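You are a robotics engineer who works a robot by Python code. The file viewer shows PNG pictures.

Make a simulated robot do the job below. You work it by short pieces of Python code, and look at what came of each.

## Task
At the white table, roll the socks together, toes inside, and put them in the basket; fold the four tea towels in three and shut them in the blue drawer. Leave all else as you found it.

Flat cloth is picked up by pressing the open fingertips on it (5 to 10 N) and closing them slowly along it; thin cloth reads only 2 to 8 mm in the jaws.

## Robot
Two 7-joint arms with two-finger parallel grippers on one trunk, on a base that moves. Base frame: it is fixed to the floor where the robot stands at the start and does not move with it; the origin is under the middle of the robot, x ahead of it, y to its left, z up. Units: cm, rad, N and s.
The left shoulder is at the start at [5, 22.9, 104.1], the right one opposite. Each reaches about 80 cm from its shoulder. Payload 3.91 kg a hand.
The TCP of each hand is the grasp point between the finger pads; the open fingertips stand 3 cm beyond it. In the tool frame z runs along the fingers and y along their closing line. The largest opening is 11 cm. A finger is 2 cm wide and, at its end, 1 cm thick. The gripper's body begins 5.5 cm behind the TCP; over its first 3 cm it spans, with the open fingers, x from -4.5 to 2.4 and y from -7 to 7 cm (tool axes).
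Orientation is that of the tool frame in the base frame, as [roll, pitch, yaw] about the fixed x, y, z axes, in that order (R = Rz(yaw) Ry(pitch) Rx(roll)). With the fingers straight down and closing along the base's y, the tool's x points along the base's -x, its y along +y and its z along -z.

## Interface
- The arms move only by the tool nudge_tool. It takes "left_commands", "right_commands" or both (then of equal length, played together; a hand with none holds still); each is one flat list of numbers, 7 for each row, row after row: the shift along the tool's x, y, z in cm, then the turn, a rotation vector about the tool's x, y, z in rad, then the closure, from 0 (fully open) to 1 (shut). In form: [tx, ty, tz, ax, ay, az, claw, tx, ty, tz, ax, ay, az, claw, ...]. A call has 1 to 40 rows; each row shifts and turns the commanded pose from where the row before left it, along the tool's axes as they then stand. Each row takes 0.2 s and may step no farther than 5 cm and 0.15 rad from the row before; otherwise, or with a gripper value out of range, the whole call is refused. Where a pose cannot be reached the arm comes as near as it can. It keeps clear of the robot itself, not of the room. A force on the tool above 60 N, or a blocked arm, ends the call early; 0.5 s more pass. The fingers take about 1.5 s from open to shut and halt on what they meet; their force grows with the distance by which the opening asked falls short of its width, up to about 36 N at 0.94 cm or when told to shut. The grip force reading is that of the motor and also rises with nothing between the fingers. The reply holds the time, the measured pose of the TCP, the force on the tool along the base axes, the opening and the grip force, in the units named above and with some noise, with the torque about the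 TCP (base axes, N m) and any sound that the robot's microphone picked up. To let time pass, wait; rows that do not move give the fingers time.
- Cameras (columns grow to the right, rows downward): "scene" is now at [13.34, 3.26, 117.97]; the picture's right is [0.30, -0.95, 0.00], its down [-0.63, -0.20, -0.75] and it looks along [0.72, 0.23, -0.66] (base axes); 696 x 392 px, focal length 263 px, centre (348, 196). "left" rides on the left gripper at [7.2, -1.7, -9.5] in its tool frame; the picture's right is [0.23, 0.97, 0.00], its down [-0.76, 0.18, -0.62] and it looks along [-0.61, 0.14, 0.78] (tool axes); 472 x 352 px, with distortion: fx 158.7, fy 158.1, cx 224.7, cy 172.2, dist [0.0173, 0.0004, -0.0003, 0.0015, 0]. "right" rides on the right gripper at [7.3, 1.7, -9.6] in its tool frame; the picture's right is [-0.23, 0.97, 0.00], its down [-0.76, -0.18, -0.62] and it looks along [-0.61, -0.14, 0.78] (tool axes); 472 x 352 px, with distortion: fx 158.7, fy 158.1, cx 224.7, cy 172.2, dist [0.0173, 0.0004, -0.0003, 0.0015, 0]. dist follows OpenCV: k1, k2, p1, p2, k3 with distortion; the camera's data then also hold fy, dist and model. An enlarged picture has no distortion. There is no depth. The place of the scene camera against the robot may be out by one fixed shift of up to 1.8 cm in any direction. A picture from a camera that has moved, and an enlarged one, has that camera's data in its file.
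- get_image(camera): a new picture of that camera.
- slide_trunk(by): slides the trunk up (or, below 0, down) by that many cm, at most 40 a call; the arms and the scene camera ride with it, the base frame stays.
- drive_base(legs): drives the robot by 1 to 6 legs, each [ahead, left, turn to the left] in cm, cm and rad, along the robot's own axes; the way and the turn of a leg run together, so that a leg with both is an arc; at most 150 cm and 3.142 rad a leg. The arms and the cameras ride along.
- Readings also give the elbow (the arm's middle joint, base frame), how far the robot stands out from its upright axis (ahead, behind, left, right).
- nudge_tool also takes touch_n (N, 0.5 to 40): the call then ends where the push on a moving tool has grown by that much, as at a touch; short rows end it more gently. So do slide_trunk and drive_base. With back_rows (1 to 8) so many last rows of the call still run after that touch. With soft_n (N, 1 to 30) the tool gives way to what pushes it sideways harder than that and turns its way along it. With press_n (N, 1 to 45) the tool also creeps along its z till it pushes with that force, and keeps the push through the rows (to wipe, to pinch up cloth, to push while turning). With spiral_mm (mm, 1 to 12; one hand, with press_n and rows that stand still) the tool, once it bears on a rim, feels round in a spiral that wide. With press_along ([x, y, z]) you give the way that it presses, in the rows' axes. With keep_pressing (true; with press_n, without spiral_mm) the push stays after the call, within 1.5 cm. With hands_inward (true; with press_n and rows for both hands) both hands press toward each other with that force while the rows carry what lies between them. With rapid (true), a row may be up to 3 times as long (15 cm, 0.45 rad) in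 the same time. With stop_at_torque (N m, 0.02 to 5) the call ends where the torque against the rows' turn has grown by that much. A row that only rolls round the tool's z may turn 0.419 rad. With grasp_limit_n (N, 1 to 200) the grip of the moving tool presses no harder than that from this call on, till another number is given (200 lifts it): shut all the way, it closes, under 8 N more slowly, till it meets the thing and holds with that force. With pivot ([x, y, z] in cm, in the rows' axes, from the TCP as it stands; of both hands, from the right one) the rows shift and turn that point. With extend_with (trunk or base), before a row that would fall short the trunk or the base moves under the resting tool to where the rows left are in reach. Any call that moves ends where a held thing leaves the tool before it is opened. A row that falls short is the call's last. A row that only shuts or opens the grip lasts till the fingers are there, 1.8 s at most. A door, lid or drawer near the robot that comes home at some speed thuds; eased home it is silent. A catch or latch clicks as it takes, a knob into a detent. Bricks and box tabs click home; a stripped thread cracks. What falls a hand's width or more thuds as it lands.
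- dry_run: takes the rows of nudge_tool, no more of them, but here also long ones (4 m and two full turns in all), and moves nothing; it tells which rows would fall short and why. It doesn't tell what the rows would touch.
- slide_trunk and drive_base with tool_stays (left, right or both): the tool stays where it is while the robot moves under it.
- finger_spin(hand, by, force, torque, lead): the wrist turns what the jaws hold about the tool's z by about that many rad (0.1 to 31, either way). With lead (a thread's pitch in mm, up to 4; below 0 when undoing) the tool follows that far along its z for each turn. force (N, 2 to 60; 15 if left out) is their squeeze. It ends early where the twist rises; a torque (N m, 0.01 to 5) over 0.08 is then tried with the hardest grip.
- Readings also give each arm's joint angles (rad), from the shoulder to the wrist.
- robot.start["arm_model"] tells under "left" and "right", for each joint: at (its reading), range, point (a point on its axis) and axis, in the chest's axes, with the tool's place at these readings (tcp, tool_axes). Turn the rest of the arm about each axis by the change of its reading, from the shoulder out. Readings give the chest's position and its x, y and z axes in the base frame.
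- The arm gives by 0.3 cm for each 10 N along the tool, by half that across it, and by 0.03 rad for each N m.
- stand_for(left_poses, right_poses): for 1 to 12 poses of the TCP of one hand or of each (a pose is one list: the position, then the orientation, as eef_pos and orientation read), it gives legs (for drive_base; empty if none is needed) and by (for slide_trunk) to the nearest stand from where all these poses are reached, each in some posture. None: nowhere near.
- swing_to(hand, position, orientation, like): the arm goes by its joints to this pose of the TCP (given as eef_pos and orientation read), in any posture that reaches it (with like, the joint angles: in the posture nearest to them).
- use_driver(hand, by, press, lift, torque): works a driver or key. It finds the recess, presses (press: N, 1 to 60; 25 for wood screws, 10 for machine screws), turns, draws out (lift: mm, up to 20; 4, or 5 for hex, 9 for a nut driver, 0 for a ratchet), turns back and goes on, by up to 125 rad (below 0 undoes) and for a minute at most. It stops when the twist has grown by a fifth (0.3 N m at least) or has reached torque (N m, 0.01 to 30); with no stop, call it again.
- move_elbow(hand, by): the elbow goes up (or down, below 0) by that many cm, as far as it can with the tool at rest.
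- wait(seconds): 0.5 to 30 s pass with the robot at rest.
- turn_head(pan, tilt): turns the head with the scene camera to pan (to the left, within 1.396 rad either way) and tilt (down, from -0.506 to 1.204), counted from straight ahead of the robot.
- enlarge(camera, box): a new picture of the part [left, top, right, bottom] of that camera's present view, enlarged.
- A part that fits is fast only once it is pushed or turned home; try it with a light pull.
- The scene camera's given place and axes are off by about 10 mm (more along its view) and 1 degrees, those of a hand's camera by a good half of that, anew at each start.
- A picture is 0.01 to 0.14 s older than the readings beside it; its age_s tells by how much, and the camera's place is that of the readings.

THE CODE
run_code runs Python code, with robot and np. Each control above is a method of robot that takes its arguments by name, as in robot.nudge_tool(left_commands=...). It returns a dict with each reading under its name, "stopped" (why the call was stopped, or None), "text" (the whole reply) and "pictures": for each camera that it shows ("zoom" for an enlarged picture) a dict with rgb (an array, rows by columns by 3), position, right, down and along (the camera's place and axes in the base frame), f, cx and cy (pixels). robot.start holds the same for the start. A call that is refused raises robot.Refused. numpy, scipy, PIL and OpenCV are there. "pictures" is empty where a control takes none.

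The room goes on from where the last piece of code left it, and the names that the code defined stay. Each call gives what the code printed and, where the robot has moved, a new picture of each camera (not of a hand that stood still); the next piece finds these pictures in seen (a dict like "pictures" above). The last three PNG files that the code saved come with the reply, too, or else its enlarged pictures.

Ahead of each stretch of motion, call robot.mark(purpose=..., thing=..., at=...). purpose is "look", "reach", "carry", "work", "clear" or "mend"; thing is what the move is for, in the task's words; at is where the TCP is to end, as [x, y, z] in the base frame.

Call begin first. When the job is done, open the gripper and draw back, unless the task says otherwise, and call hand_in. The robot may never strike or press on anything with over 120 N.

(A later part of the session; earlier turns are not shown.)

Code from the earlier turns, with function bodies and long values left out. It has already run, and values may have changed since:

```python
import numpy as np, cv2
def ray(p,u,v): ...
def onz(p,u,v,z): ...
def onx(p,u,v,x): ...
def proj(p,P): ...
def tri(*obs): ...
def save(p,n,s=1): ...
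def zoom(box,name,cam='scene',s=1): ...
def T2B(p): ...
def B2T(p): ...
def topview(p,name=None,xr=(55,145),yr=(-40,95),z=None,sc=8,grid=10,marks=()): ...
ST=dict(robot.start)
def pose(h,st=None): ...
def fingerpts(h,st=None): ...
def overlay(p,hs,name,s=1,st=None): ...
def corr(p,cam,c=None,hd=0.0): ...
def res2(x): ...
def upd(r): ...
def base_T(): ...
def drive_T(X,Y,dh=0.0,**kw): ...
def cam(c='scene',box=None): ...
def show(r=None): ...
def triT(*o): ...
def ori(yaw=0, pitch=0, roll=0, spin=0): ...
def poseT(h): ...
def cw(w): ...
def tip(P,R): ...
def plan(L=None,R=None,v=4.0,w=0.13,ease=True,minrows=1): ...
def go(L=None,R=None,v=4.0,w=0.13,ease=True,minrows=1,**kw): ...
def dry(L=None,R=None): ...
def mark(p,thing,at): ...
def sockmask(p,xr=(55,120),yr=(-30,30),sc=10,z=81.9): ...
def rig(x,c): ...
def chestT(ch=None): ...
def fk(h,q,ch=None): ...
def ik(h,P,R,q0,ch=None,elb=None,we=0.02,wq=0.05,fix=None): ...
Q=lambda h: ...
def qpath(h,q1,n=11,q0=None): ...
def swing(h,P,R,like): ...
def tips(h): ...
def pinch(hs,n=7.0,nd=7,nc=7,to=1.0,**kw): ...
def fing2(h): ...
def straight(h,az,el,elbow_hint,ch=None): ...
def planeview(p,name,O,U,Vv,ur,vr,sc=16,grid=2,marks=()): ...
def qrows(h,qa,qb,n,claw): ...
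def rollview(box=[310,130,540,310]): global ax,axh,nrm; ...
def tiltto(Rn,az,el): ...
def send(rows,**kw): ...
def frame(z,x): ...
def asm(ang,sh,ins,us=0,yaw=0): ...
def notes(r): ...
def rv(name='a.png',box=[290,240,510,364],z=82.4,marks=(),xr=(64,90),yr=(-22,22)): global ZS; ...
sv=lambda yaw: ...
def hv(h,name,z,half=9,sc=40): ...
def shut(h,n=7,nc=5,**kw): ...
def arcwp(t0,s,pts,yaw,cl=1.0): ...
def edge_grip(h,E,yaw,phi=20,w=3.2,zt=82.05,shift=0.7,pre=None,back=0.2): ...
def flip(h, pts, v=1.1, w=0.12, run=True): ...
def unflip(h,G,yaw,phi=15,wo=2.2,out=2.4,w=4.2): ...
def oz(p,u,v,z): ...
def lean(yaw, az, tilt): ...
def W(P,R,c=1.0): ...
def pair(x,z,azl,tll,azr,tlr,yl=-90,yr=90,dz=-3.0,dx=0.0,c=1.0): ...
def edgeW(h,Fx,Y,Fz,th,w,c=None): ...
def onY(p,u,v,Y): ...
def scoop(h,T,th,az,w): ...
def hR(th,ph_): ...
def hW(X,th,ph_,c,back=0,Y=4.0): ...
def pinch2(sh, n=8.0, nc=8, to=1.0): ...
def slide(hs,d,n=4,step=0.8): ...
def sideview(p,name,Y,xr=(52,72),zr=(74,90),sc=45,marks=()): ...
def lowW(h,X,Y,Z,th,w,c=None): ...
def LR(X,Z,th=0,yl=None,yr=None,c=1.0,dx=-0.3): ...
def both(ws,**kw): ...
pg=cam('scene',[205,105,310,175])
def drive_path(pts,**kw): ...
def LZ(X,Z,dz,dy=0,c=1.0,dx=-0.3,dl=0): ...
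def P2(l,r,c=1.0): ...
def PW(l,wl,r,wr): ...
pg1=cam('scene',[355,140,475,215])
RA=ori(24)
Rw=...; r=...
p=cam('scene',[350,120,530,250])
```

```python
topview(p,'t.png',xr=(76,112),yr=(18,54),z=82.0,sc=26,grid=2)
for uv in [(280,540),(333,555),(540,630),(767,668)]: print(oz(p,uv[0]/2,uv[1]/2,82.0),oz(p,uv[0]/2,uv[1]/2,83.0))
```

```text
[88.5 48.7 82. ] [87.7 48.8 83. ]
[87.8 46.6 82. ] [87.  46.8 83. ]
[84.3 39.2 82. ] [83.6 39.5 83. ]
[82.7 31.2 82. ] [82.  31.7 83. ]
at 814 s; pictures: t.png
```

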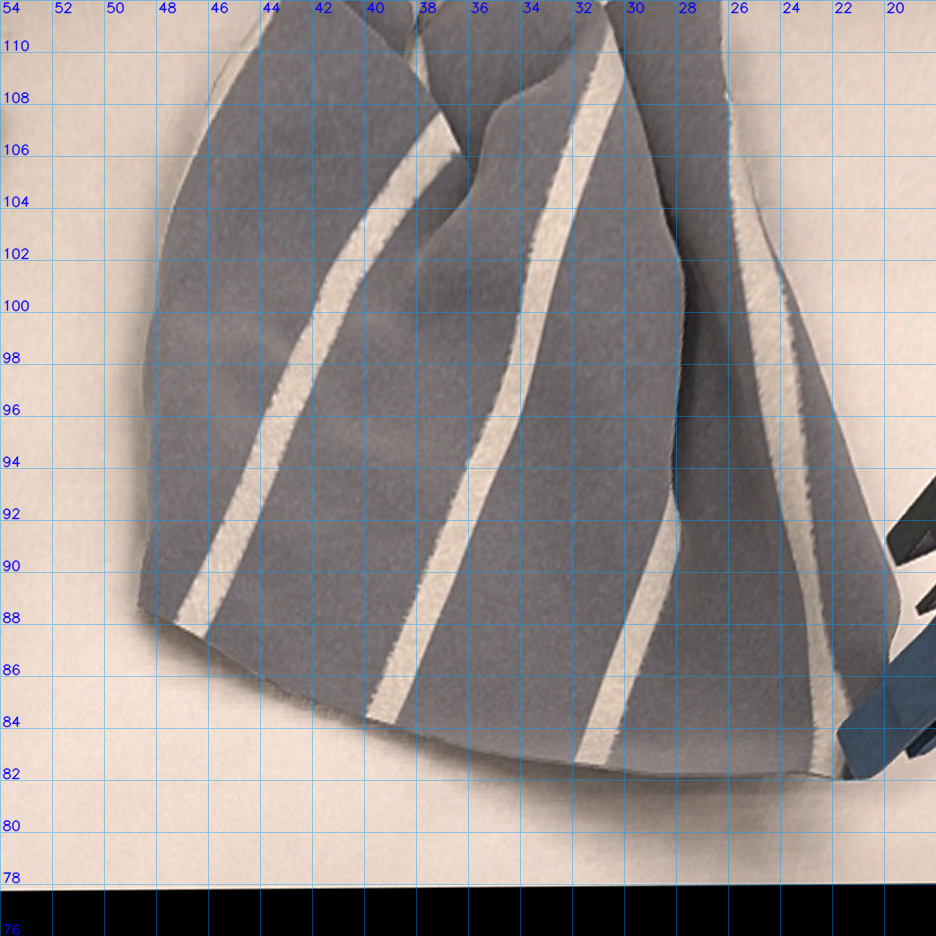

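```python
RB=ori(-25)
mark('reach','grey tea towel',[87.3,44.2,85.2])
Lw=[W([80,58,89],ori(-40),cw(4.4)),W([86.5,45,86],RB,cw(4.4)),W([87.3,44.2,82.9],RB,cw(4.4))]
tr=tips('right');Rr=poseT('right')[1]
Rw=[W(tr,Rr),W(tr+[0,0.7,0],Rr),W(tr+[0.3,1.5,-1.0],Rr)]
r=dry(L=Lw,R=Rw)
if 'every row' in r['text']:
    go(L=Lw,R=Rw,v=3.5)
    pinch(['left'],n=8,nd=5,nc=0)
    hv('left','l.png',82.0,half=7,sc=45)
    r=pinch2({'left':[-0.4,-0.9,0]},n=8,nc=9)
save(cam('left',[150,70,330,205]),'a.png',1.5);print(ST['right_width'])
```

```text
every row is in reach
down left [87.33 44.26 82.03] [-0.27  1.5   8.  ]
shut left [87.02 43.37 82.05] [0.67 2.   7.9 ] 0.24 36.1
0.96
at 821 s; pictures: scene, right, left, l.png, a.png
```

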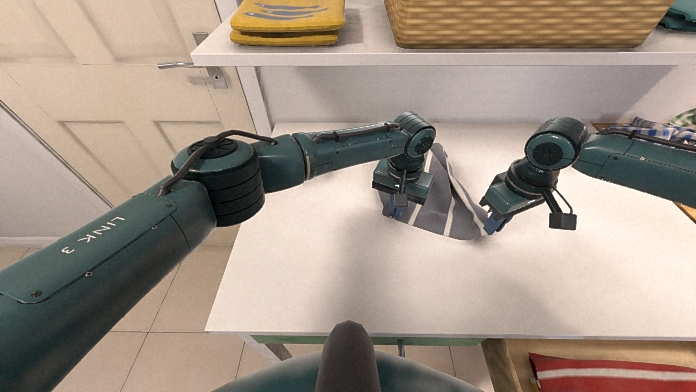

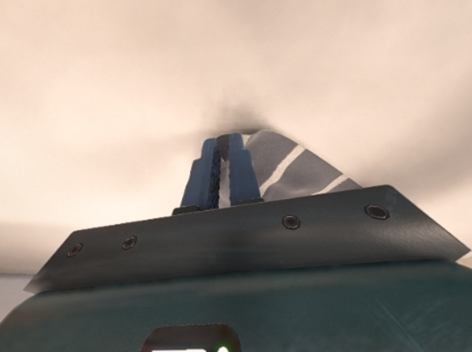

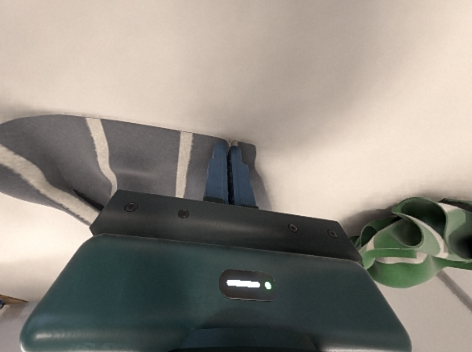

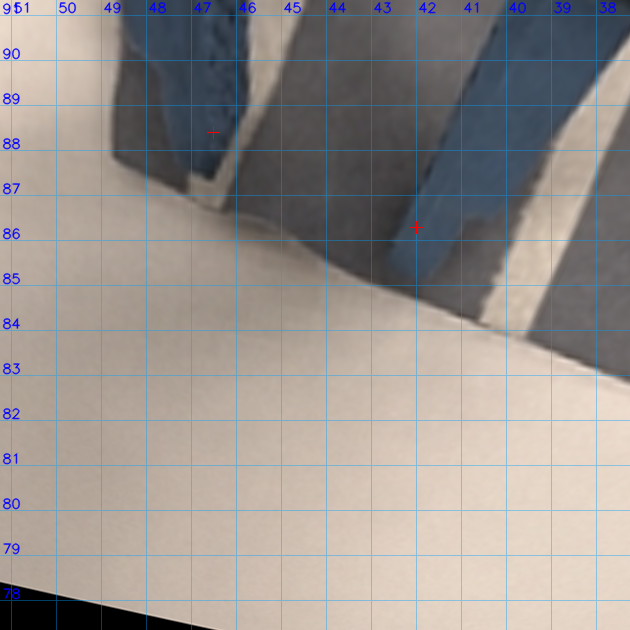

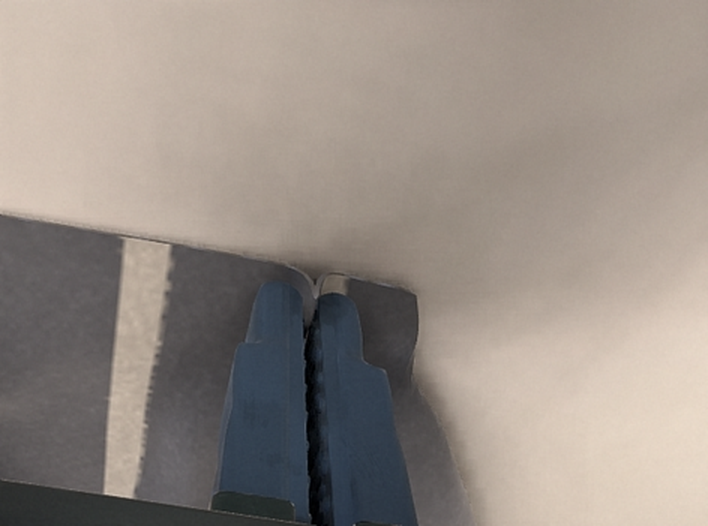

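```python
mark('work','grey tea towel',[72,45,120])
Lw=[W([84,47,86],ori(-15)),W([76,58,97],lean(-5,-90,8)),W([72,66.5,117],lean(0,-90,25))]
Rw=[W([79,26,86.5],ori(20)),W([75,36,97],lean(10,90,8)),W([71.6,44.3,117],lean(0,90,20))]
r=dry(L=Lw,R=Rw)
if 'every row' in r['text']: go(L=Lw,R=Rw,v=3.2)
upd(robot.wait(seconds=0.6))
print(ST['left_width'],ST['right_width'],B2T(ST['left_ft_force']),B2T(ST['right_ft_force']))
p=cam('scene');save(p,'s.png',2);save(np.hstack([cam('left')['rgb'],cam('right')['rgb']]),'h.png',1.5)
```

```text
every row is in reach
0.24 0.96 [-0.3  -1.27 -1.2 ] [ 0.08  1.21 -0.1 ]
at 826 s; pictures: scene, right, left, s.png, h.png
```

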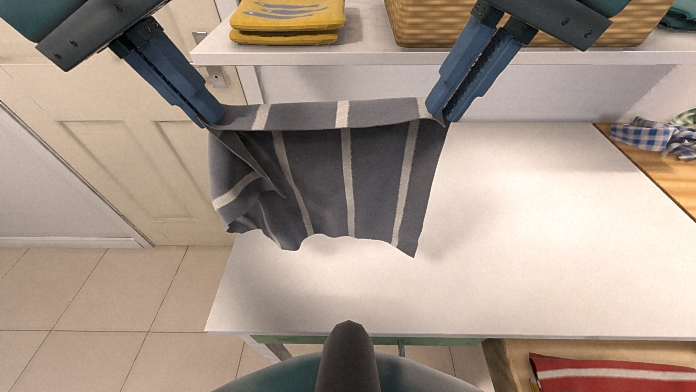

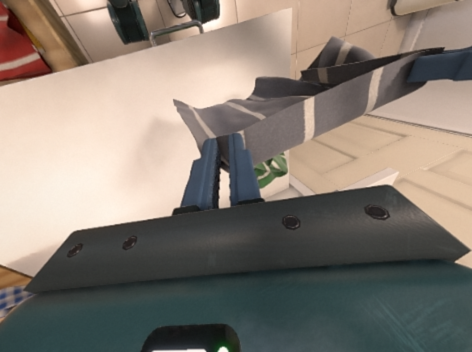

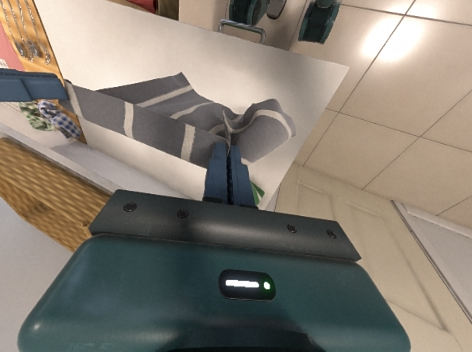

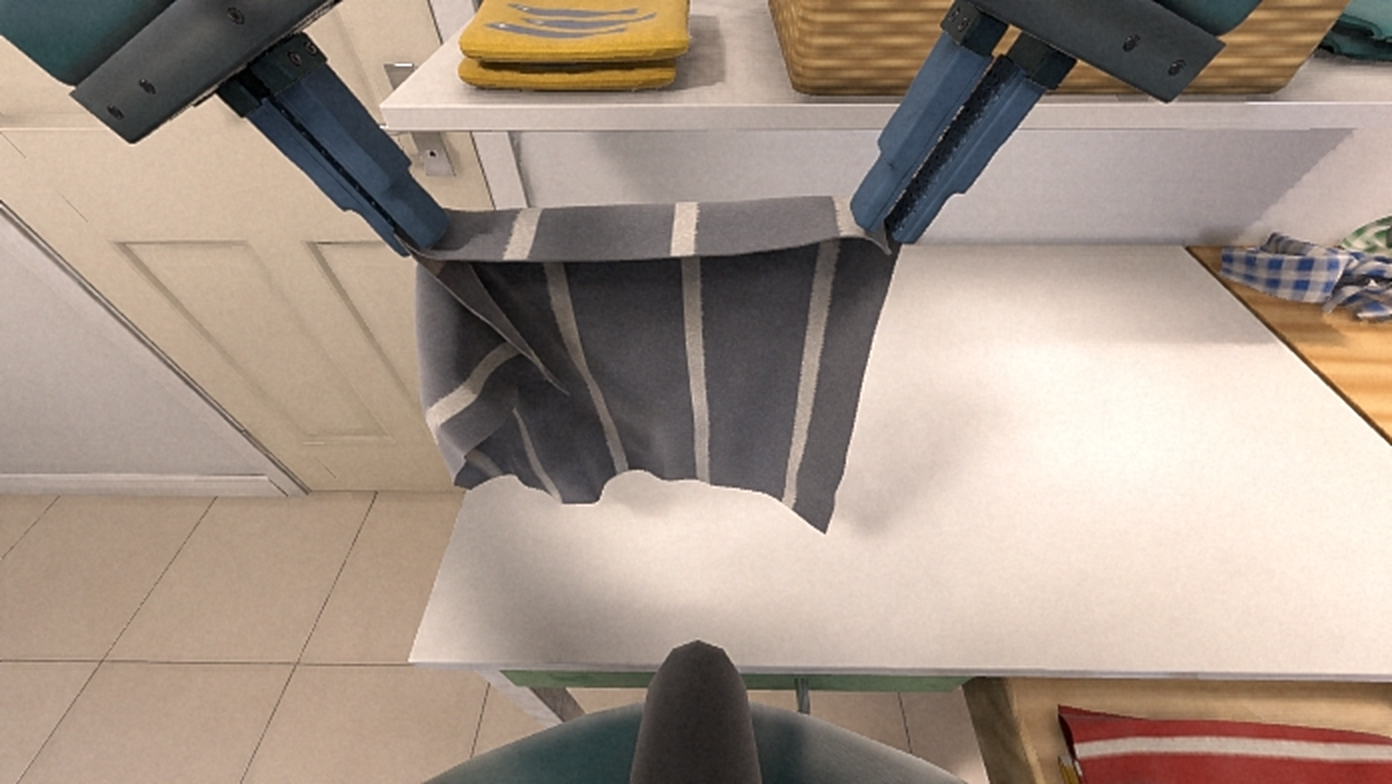

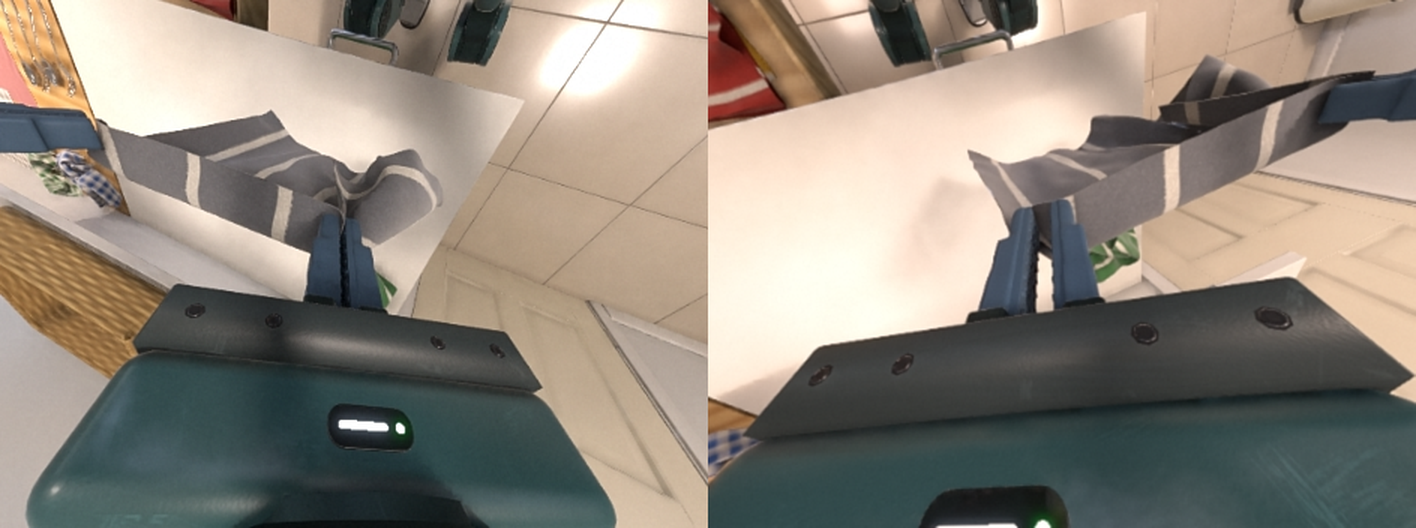

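```python
mark('work','grey tea towel',[62,43,96])
Lw=[W([82,64,116],lean(0,-55,28)),W([84,63.5,112.5],lean(0,-50,28)),W([74,64.5,104],lean(0,-75,22)),W([62,65.5,93],lean(0,-90,18))]
Rw=[W([81.6,42,116],lean(0,50,25)),W([83.6,41.5,112.5],lean(0,45,25)),W([73.6,42.5,104],lean(0,75,20)),W([61.6,43.5,93],lean(0,90,18))]
r=dry(L=Lw,R=Rw)
if 'every row' in r['text']: go(L=Lw,R=Rw,v=2.3)
print(ST['left_width'],ST['right_width'])
p=cam('scene',[240,170,520,340]);save(p,'s.png',2);topview(p,'t.png',xr=(60,92),yr=(30,78),z=82,sc=24,grid=2)
```

```text
left hand would fall short: row 11 (row 11: joint 4 at its end (1 is at the shoulder); short by 2.8 cm and 0.017 rad; the last pose is in reach with the trunk moved by 10.0 cm; with extend_with the robot looks for a place from which the rows are in reach)
right hand would fall short: row 11 (row 11: joint 4 at its end (1 is at the shoulder); short by 2.8 cm and 0.017 rad; the last pose is in reach with the trunk moved by 10.0 cm; with extend_with the robot looks for a place from which the rows are in reach)
0.24 0.96
at 826 s; pictures: scene, s.png, t.png
```

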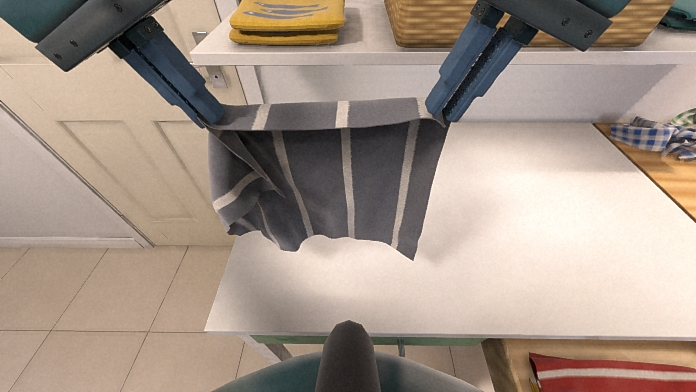

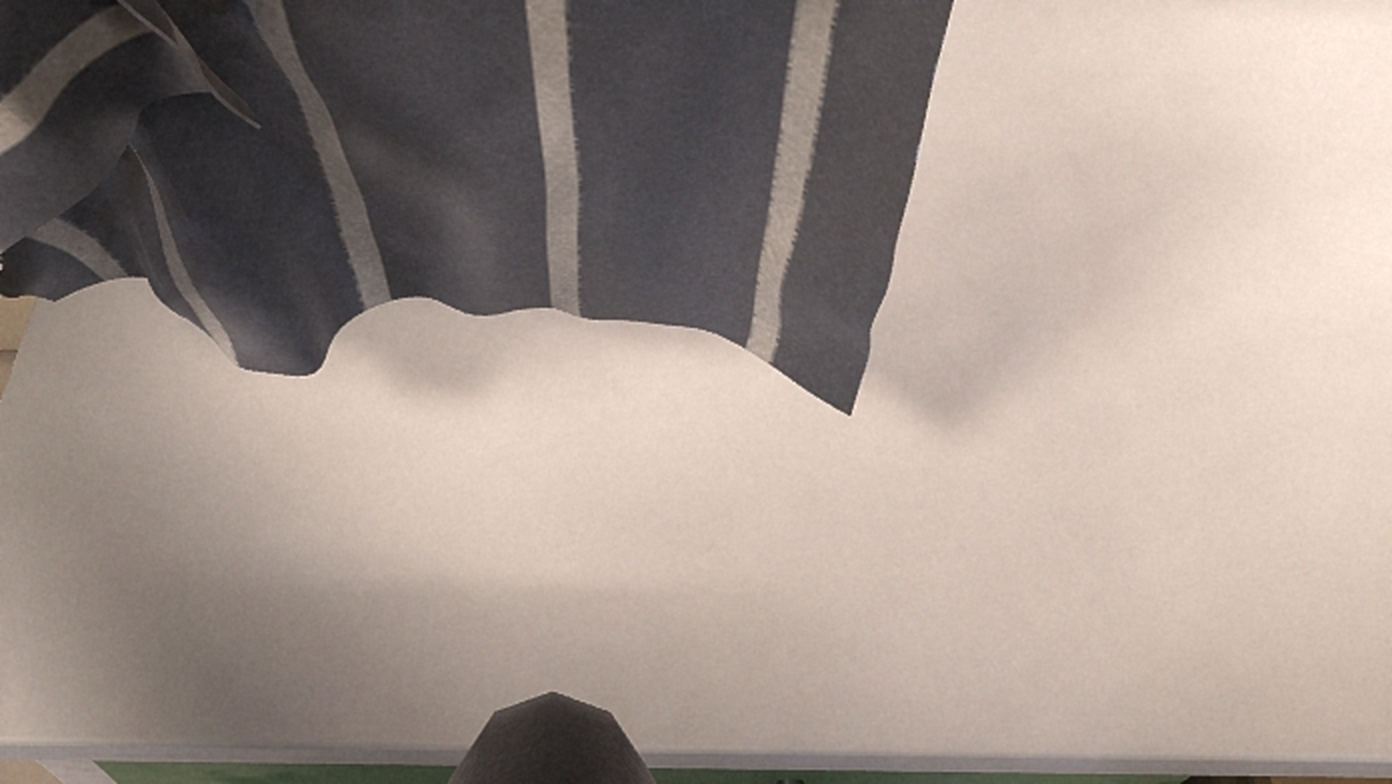

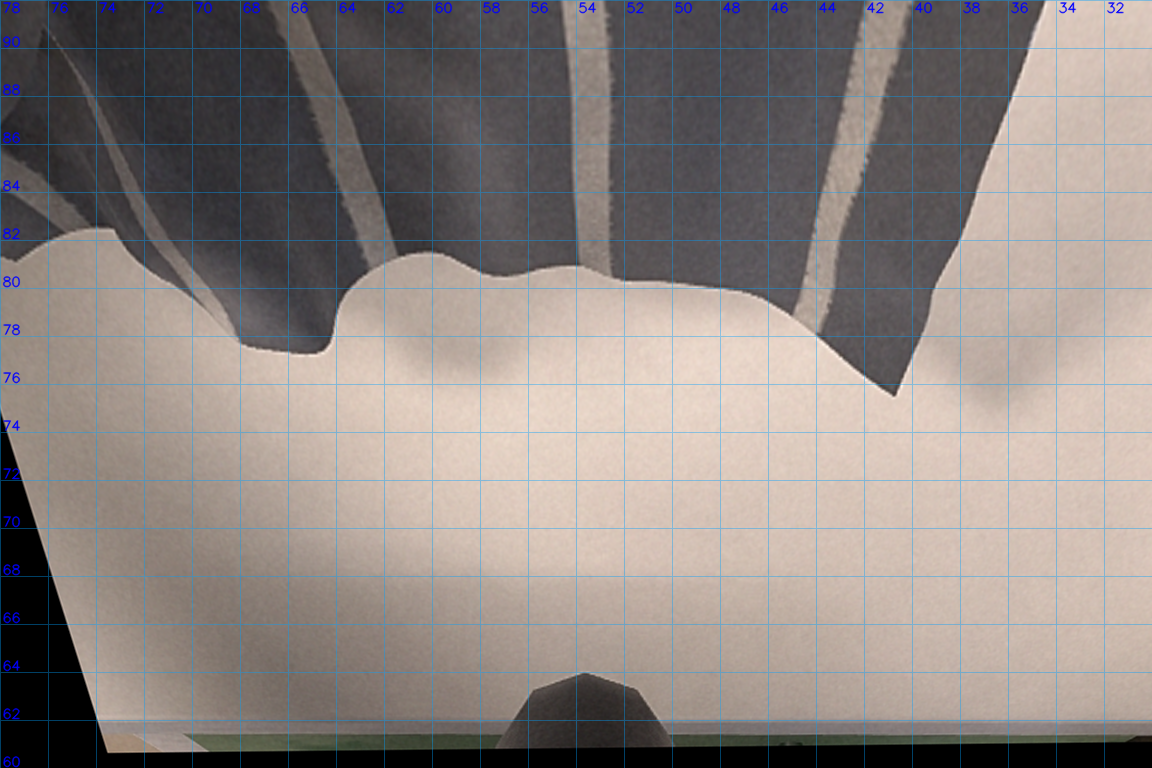

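```python
Lw=[W([83,63.5,115],lean(0,-50,28)),W([85.5,63,111],lean(0,-45,28)),W([75,64.3,102],lean(0,-85,18)),W([64,65.5,92],lean(0,-140,18))]
Rw=[W([82.6,41.5,115],lean(0,45,25)),W([85.1,41,111],lean(0,40,25)),W([74.6,42.3,102],lean(0,85,18)),W([63.6,43.5,92],lean(0,125,22))]
r=dry(L=Lw,R=Rw)
if 'every row' in r['text']: go(L=Lw,R=Rw,v=2.3)
print(ST['left_width'],ST['right_width'])
p=cam('scene',[240,170,520,340]);save(p,'s.png',2);topview(p,'t.png',xr=(60,92),yr=(30,78),z=82,sc=24,grid=2);save(np.hstack([cam('left')['rgb'],cam('right')['rgb']]),'h.png',1.5)
```

```text
every row is in reach
0.24 0.17
at 834 s; pictures: scene, right, left, s.png, t.png, h.png
```

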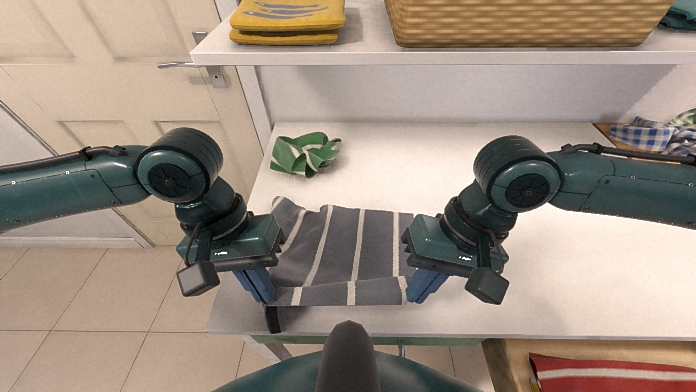

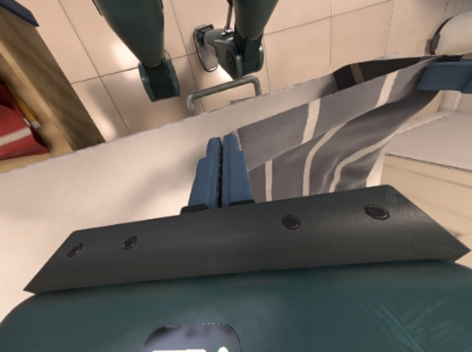

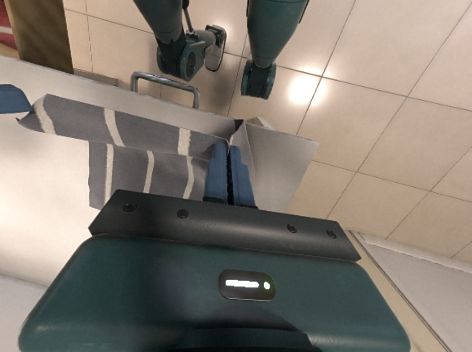

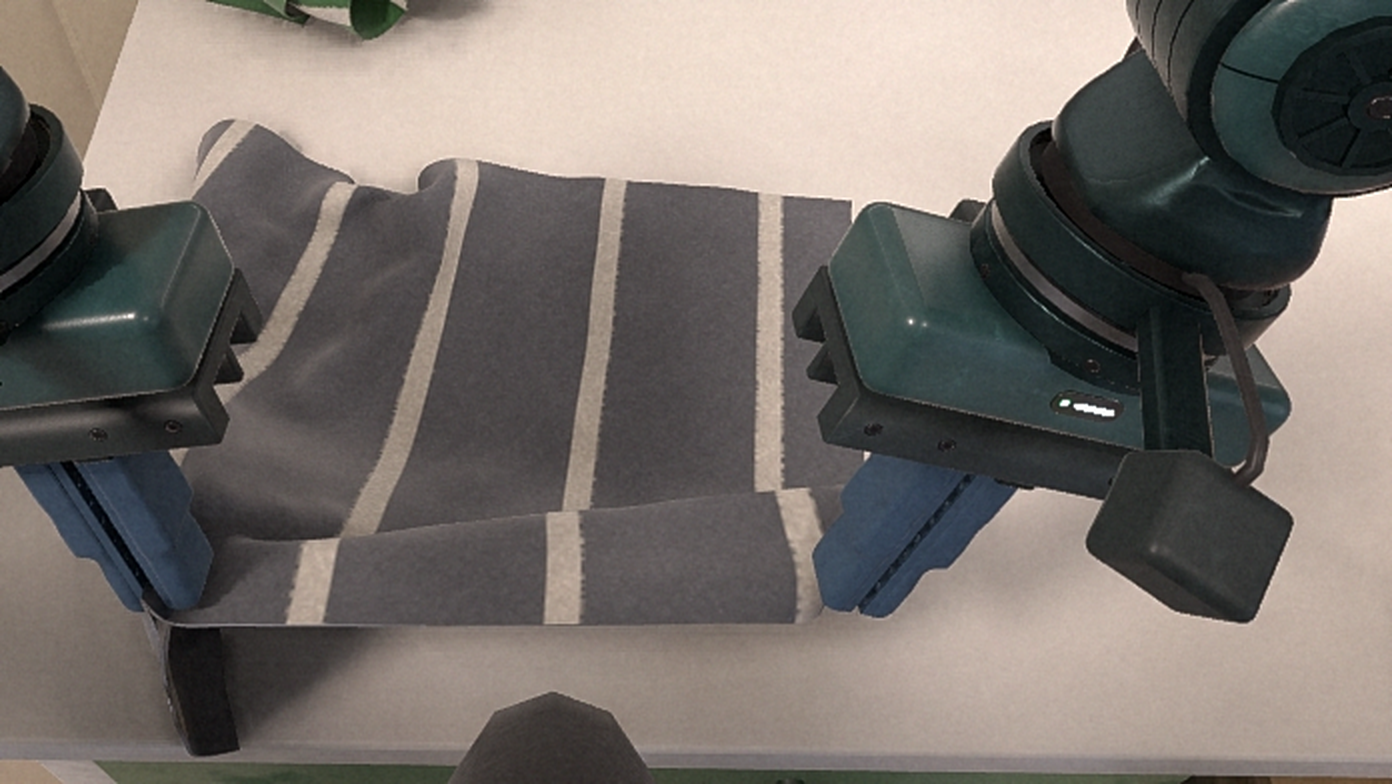

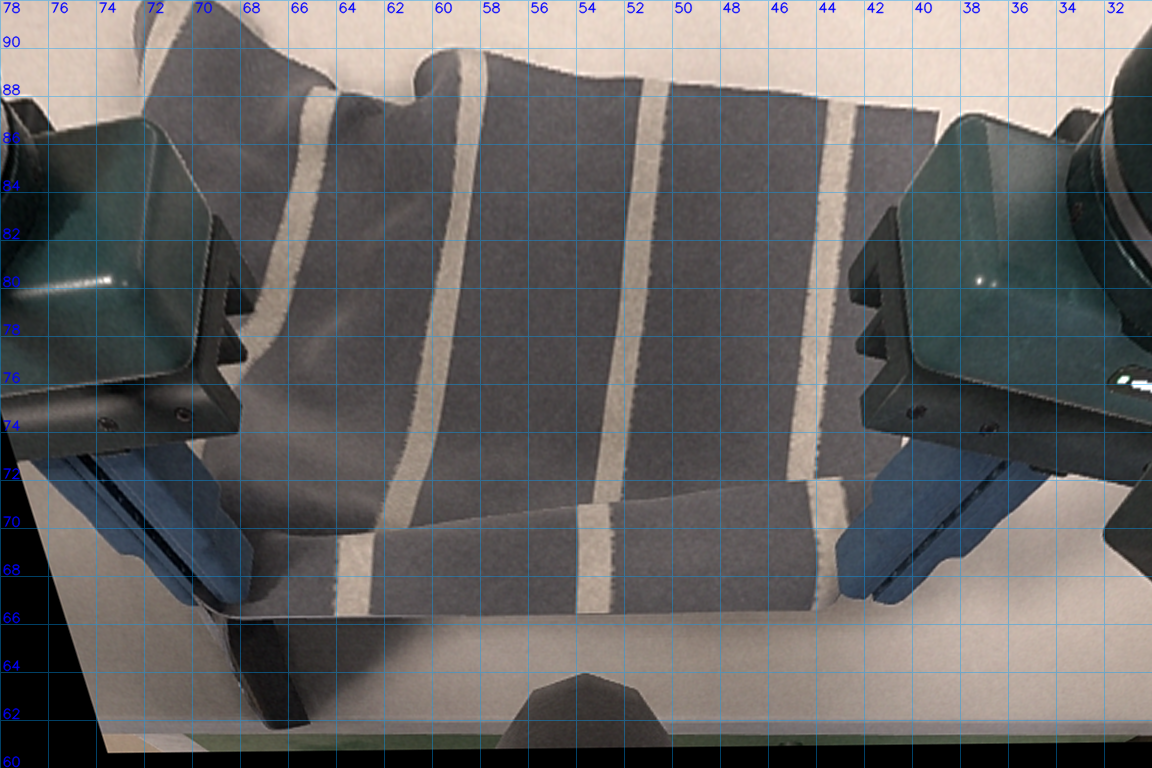

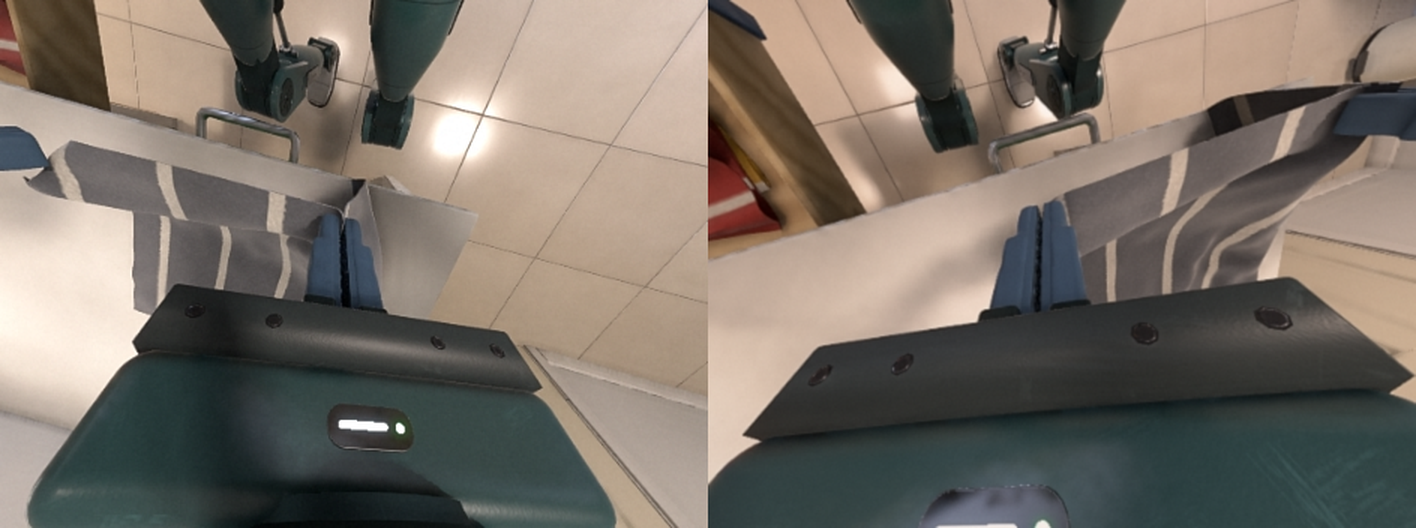

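```python
save(cam('left',[0,75,80,135]),'a.png',1.5)
Rl=poseT('left')[1];tl=tips('left');tr=tips('right');Rr=poseT('right')[1]
RB=ori(-186)
Lw=[W(tl+[1,0,-2],Rl,cw(3.5)),W([70,63,94],ori(-50),cw(4.0)),W([79,52,91],ori(-125),cw(4.0)),W([86.9,41.9,85],RB,cw(4.0))]
Rw=[W(tr,Rr),W(tr+[0,-1,0],lean(0,110,22)),W(tr+[0,-2.5,-0.5],lean(0,100,24)),W(tr+[0,-3,-1],lean(0,100,25))]
r=dry(L=Lw,R=Rw)
if 'every row' in r['text']:
    mark('reach','grey tea towel',[86.9,41.9,85.2])
    go(L=Lw[:1],minrows=4);go(L=Lw[1:],R=Rw[1:],v=3.5,w=0.145)
hv('left','l.png',82.0,half=7,sc=45);save(cam('left'),'l2.png',2);print(ST['right_width'])
```

```text
every row is in reach
0.17
at 840 s; pictures: scene, right, left, a.png, l.png, l2.png
```

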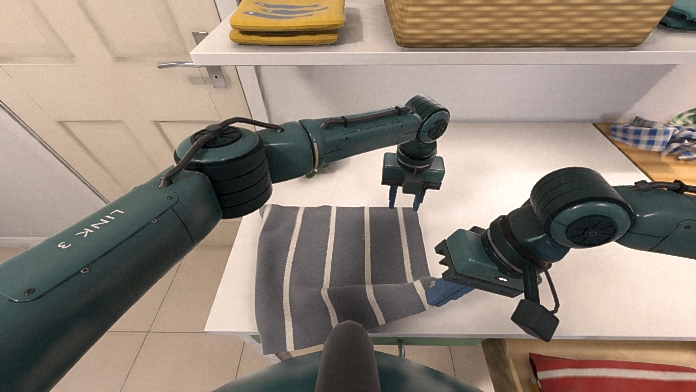

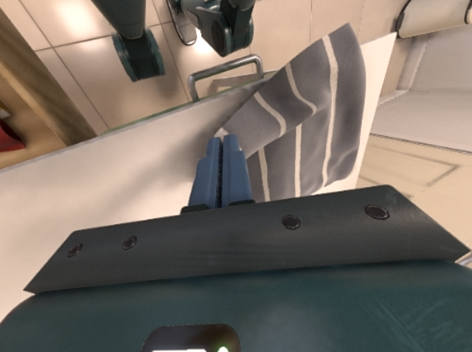

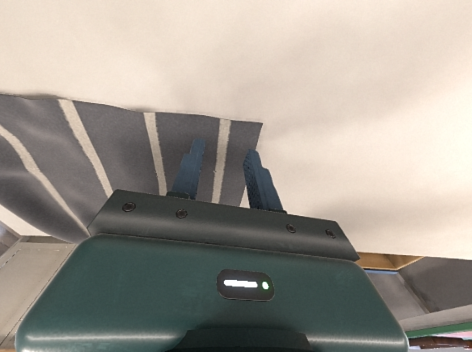

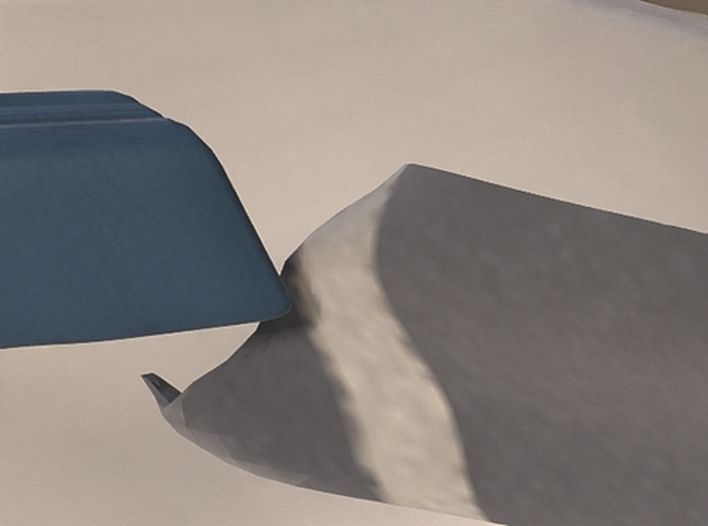

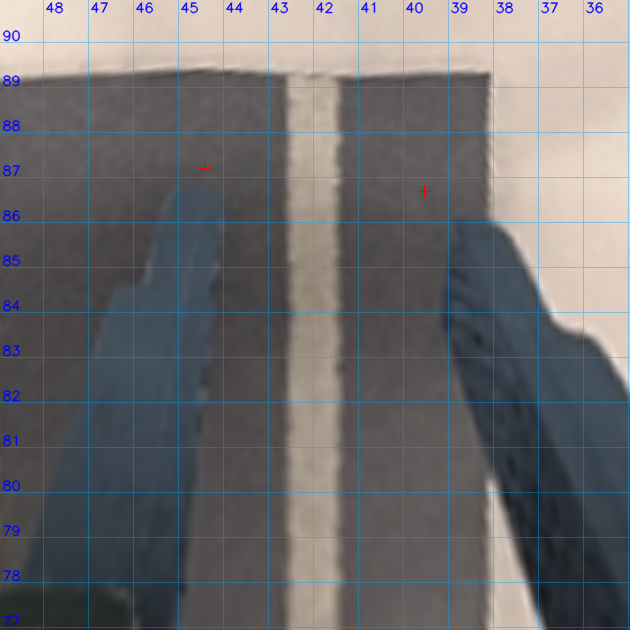

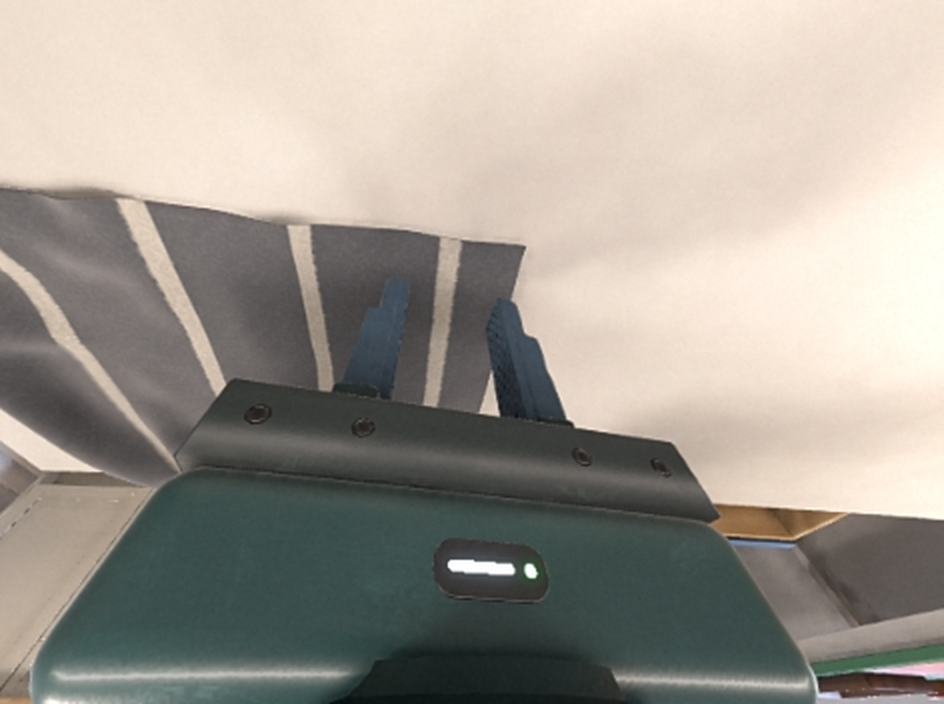

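```python
RB=ori(-180)
go(L=[W([88.05,40.75,83.8],RB,cw(3.5)),W([88.05,40.75,82.7],RB,cw(3.5))],v=1.2)
pinch(['left'],n=8,nd=5,nc=0)
hv('left','l.png',82.0,half=6,sc=45)
r=pinch2({'left':[0,0.38,0]},n=8,nc=8)
save(cam('left',[170,90,310,195]),'a.png',1.5)
```

```text
down left [88.02 40.62 81.99] [-0.32  0.38  9.4 ]
shut left [88.05 41.01 81.99] [-0.09 -0.39  8.4 ] 0.0 28.4
at 848 s; pictures: scene, left, l.png, a.png
```

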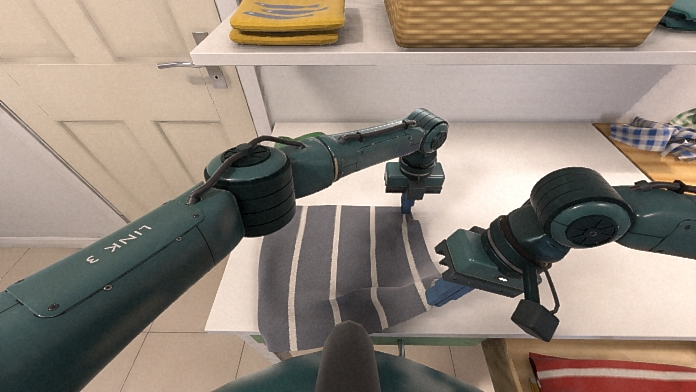

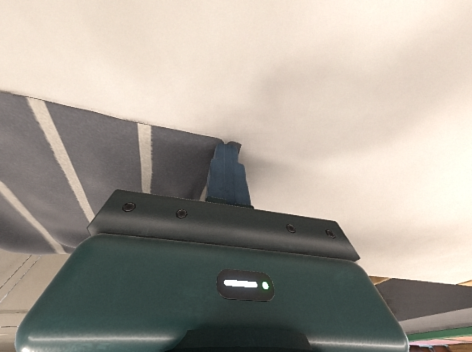

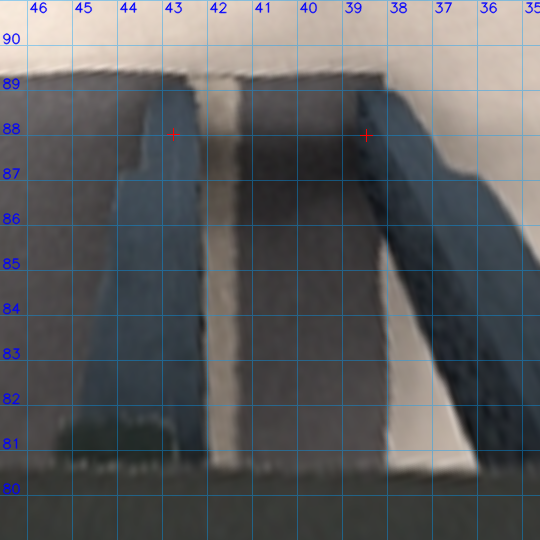

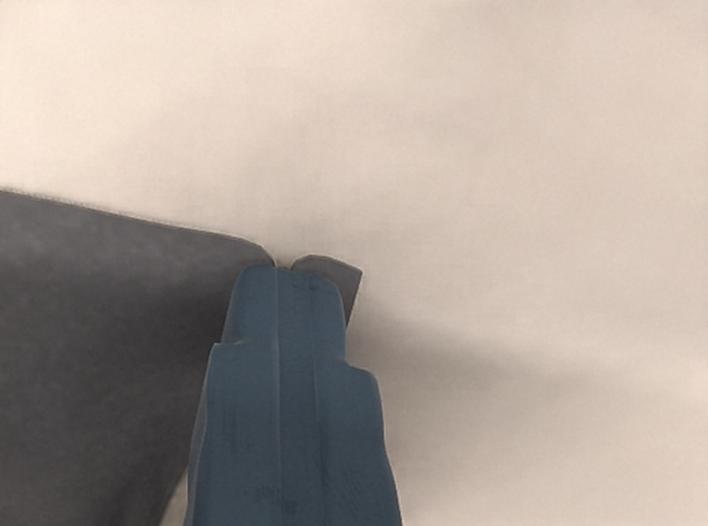

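```python
mark('mend','grey tea towel',[88.8,41,85.2])
go(L=[W([88.05,41.0,82.9],RB,cw(1.5)),W([88.7,41.0,83.2],RB,cw(3.0))],minrows=5)
hv('left','l.png',82.0,half=6,sc=45)
pl=cam('left',[170,90,310,195]);save(pl,'a.png',2);ps=cam('scene',[385,190,435,225]);save(ps,'s.png',1)
```

```text
at 850 s; pictures: scene, left, l.png, a.png, s.png
```

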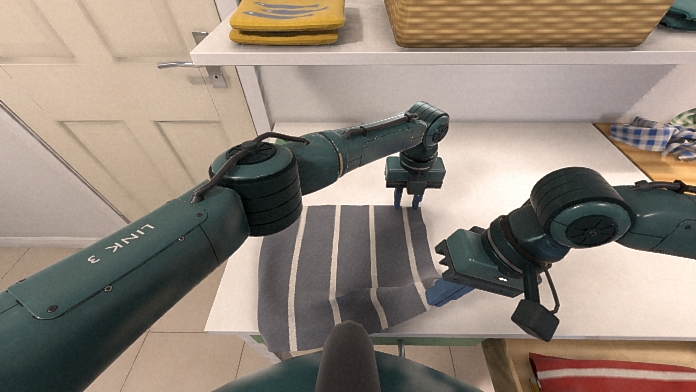

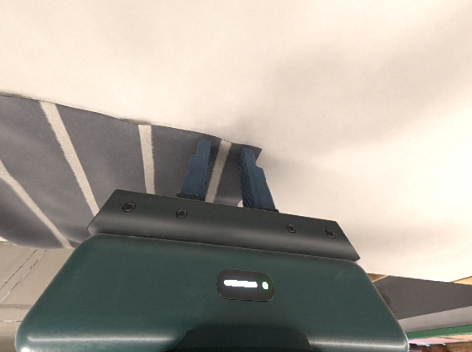

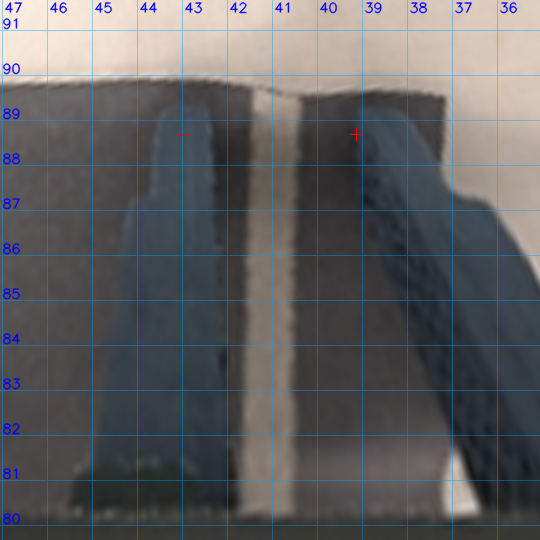

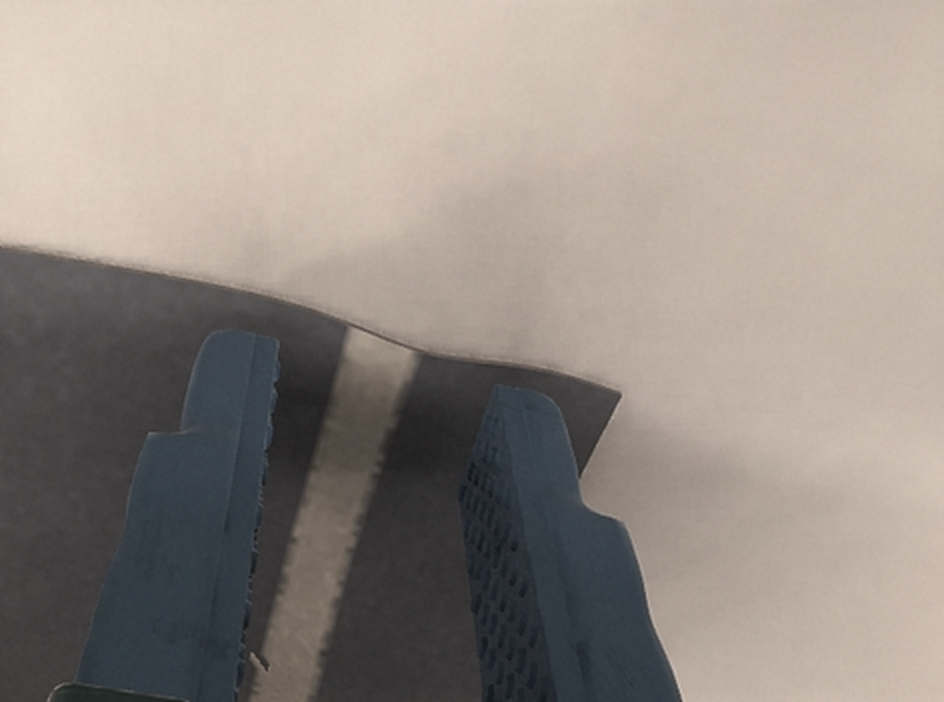

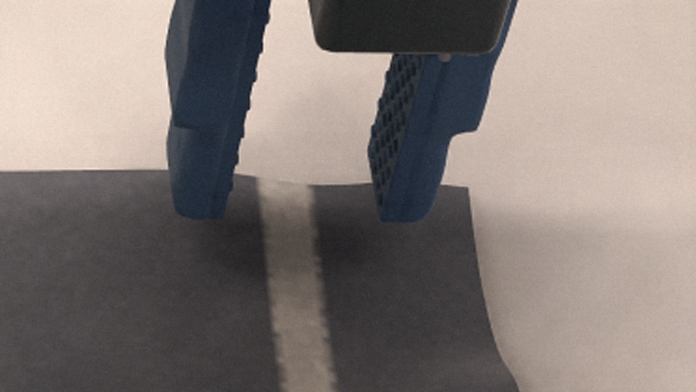

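```python
go(L=[W([89.15,40.0,83.1],RB,cw(3.8)),W([89.15,39.95,82.6],RB,cw(3.8))],minrows=3)
pinch(['left'],n=8,nd=4,nc=0)
hv('left','l.png',82.0,half=6,sc=45)
r=pinch2({'left':[0,0.38,0]},n=8,nc=8)
save(cam('left',[170,90,310,195]),'a.png',1.5)
```

```text
>> left hand out of reach, approached as far as the arm can: row 2 (row 2: joint 2 at its end (1 is at the shoulder); short by 0.4 cm and 0.0 rad)
  >> left hand out of reach, approached as far as the arm can: row 4 (row 4: joint 2 at its end (1 is at the shoulder); short by 0.0 cm and 0.0 rad)
down left [88.81 40.38 82.04] [ 0.09 -0.94  2.7 ]
shut left [88.81 40.75 82.01] [-0.14 -0.58  8.3 ] 0.24 35.5
at 860 s; pictures: scene, left, l.png, a.png
```

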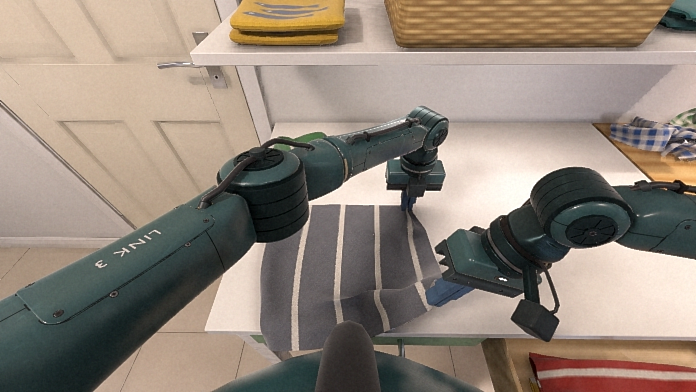

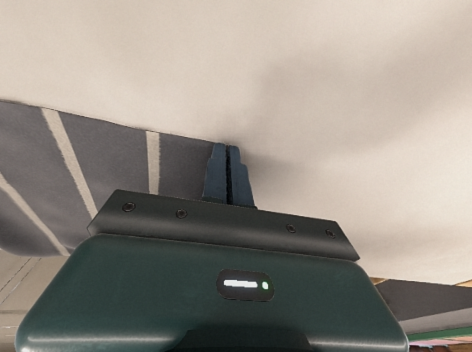

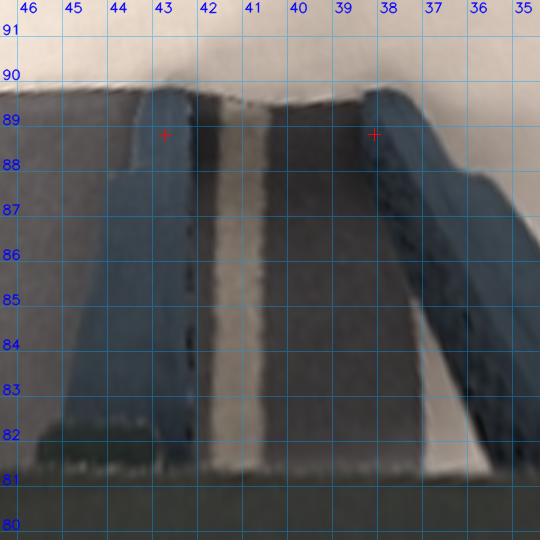

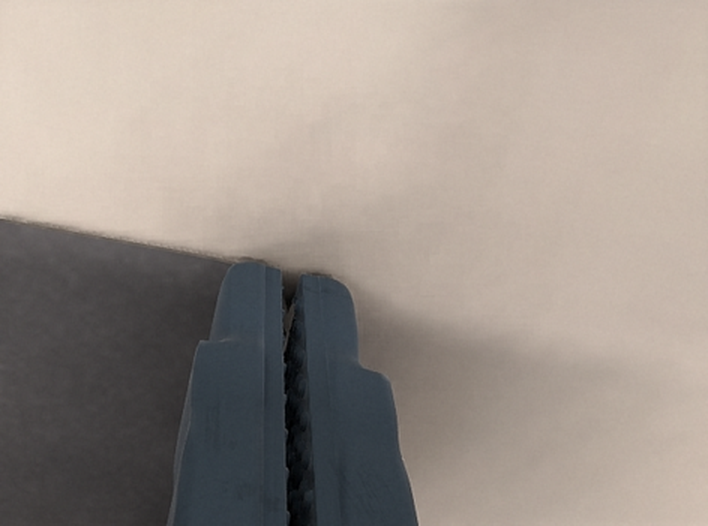

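```python
show()
p=cam('scene'); save(p,'s.png',2)
```

```text
left T [88.8  40.76 85.01] z [ 0. -0. -1.] x [ 1. -0.  0.] w 0.24 g 35.5 F [-0.14 -0.58  8.3 ] 
   q [ 1.31 -0.39 -1.56  0.48  1.36 -1.4  -2.27] elb [ 68.37  62.28 109.3 ]
right T [63.8  39.35 93.71] z [-0.07  0.42 -0.91] x [-1.   -0.01  0.07] w 0.17 g 36.3 F [-0.18  0.56  0.4 ] 
   q [ 1.22  1.13 -1.45  2.46  1.52 -1.17  1.29] elb [ 56.02   2.82 111.61]
t 859.9 base (array([36.42, 53.28]), 0.004369551237153851) chest 116.45
at 860 s; pictures: s.png
```

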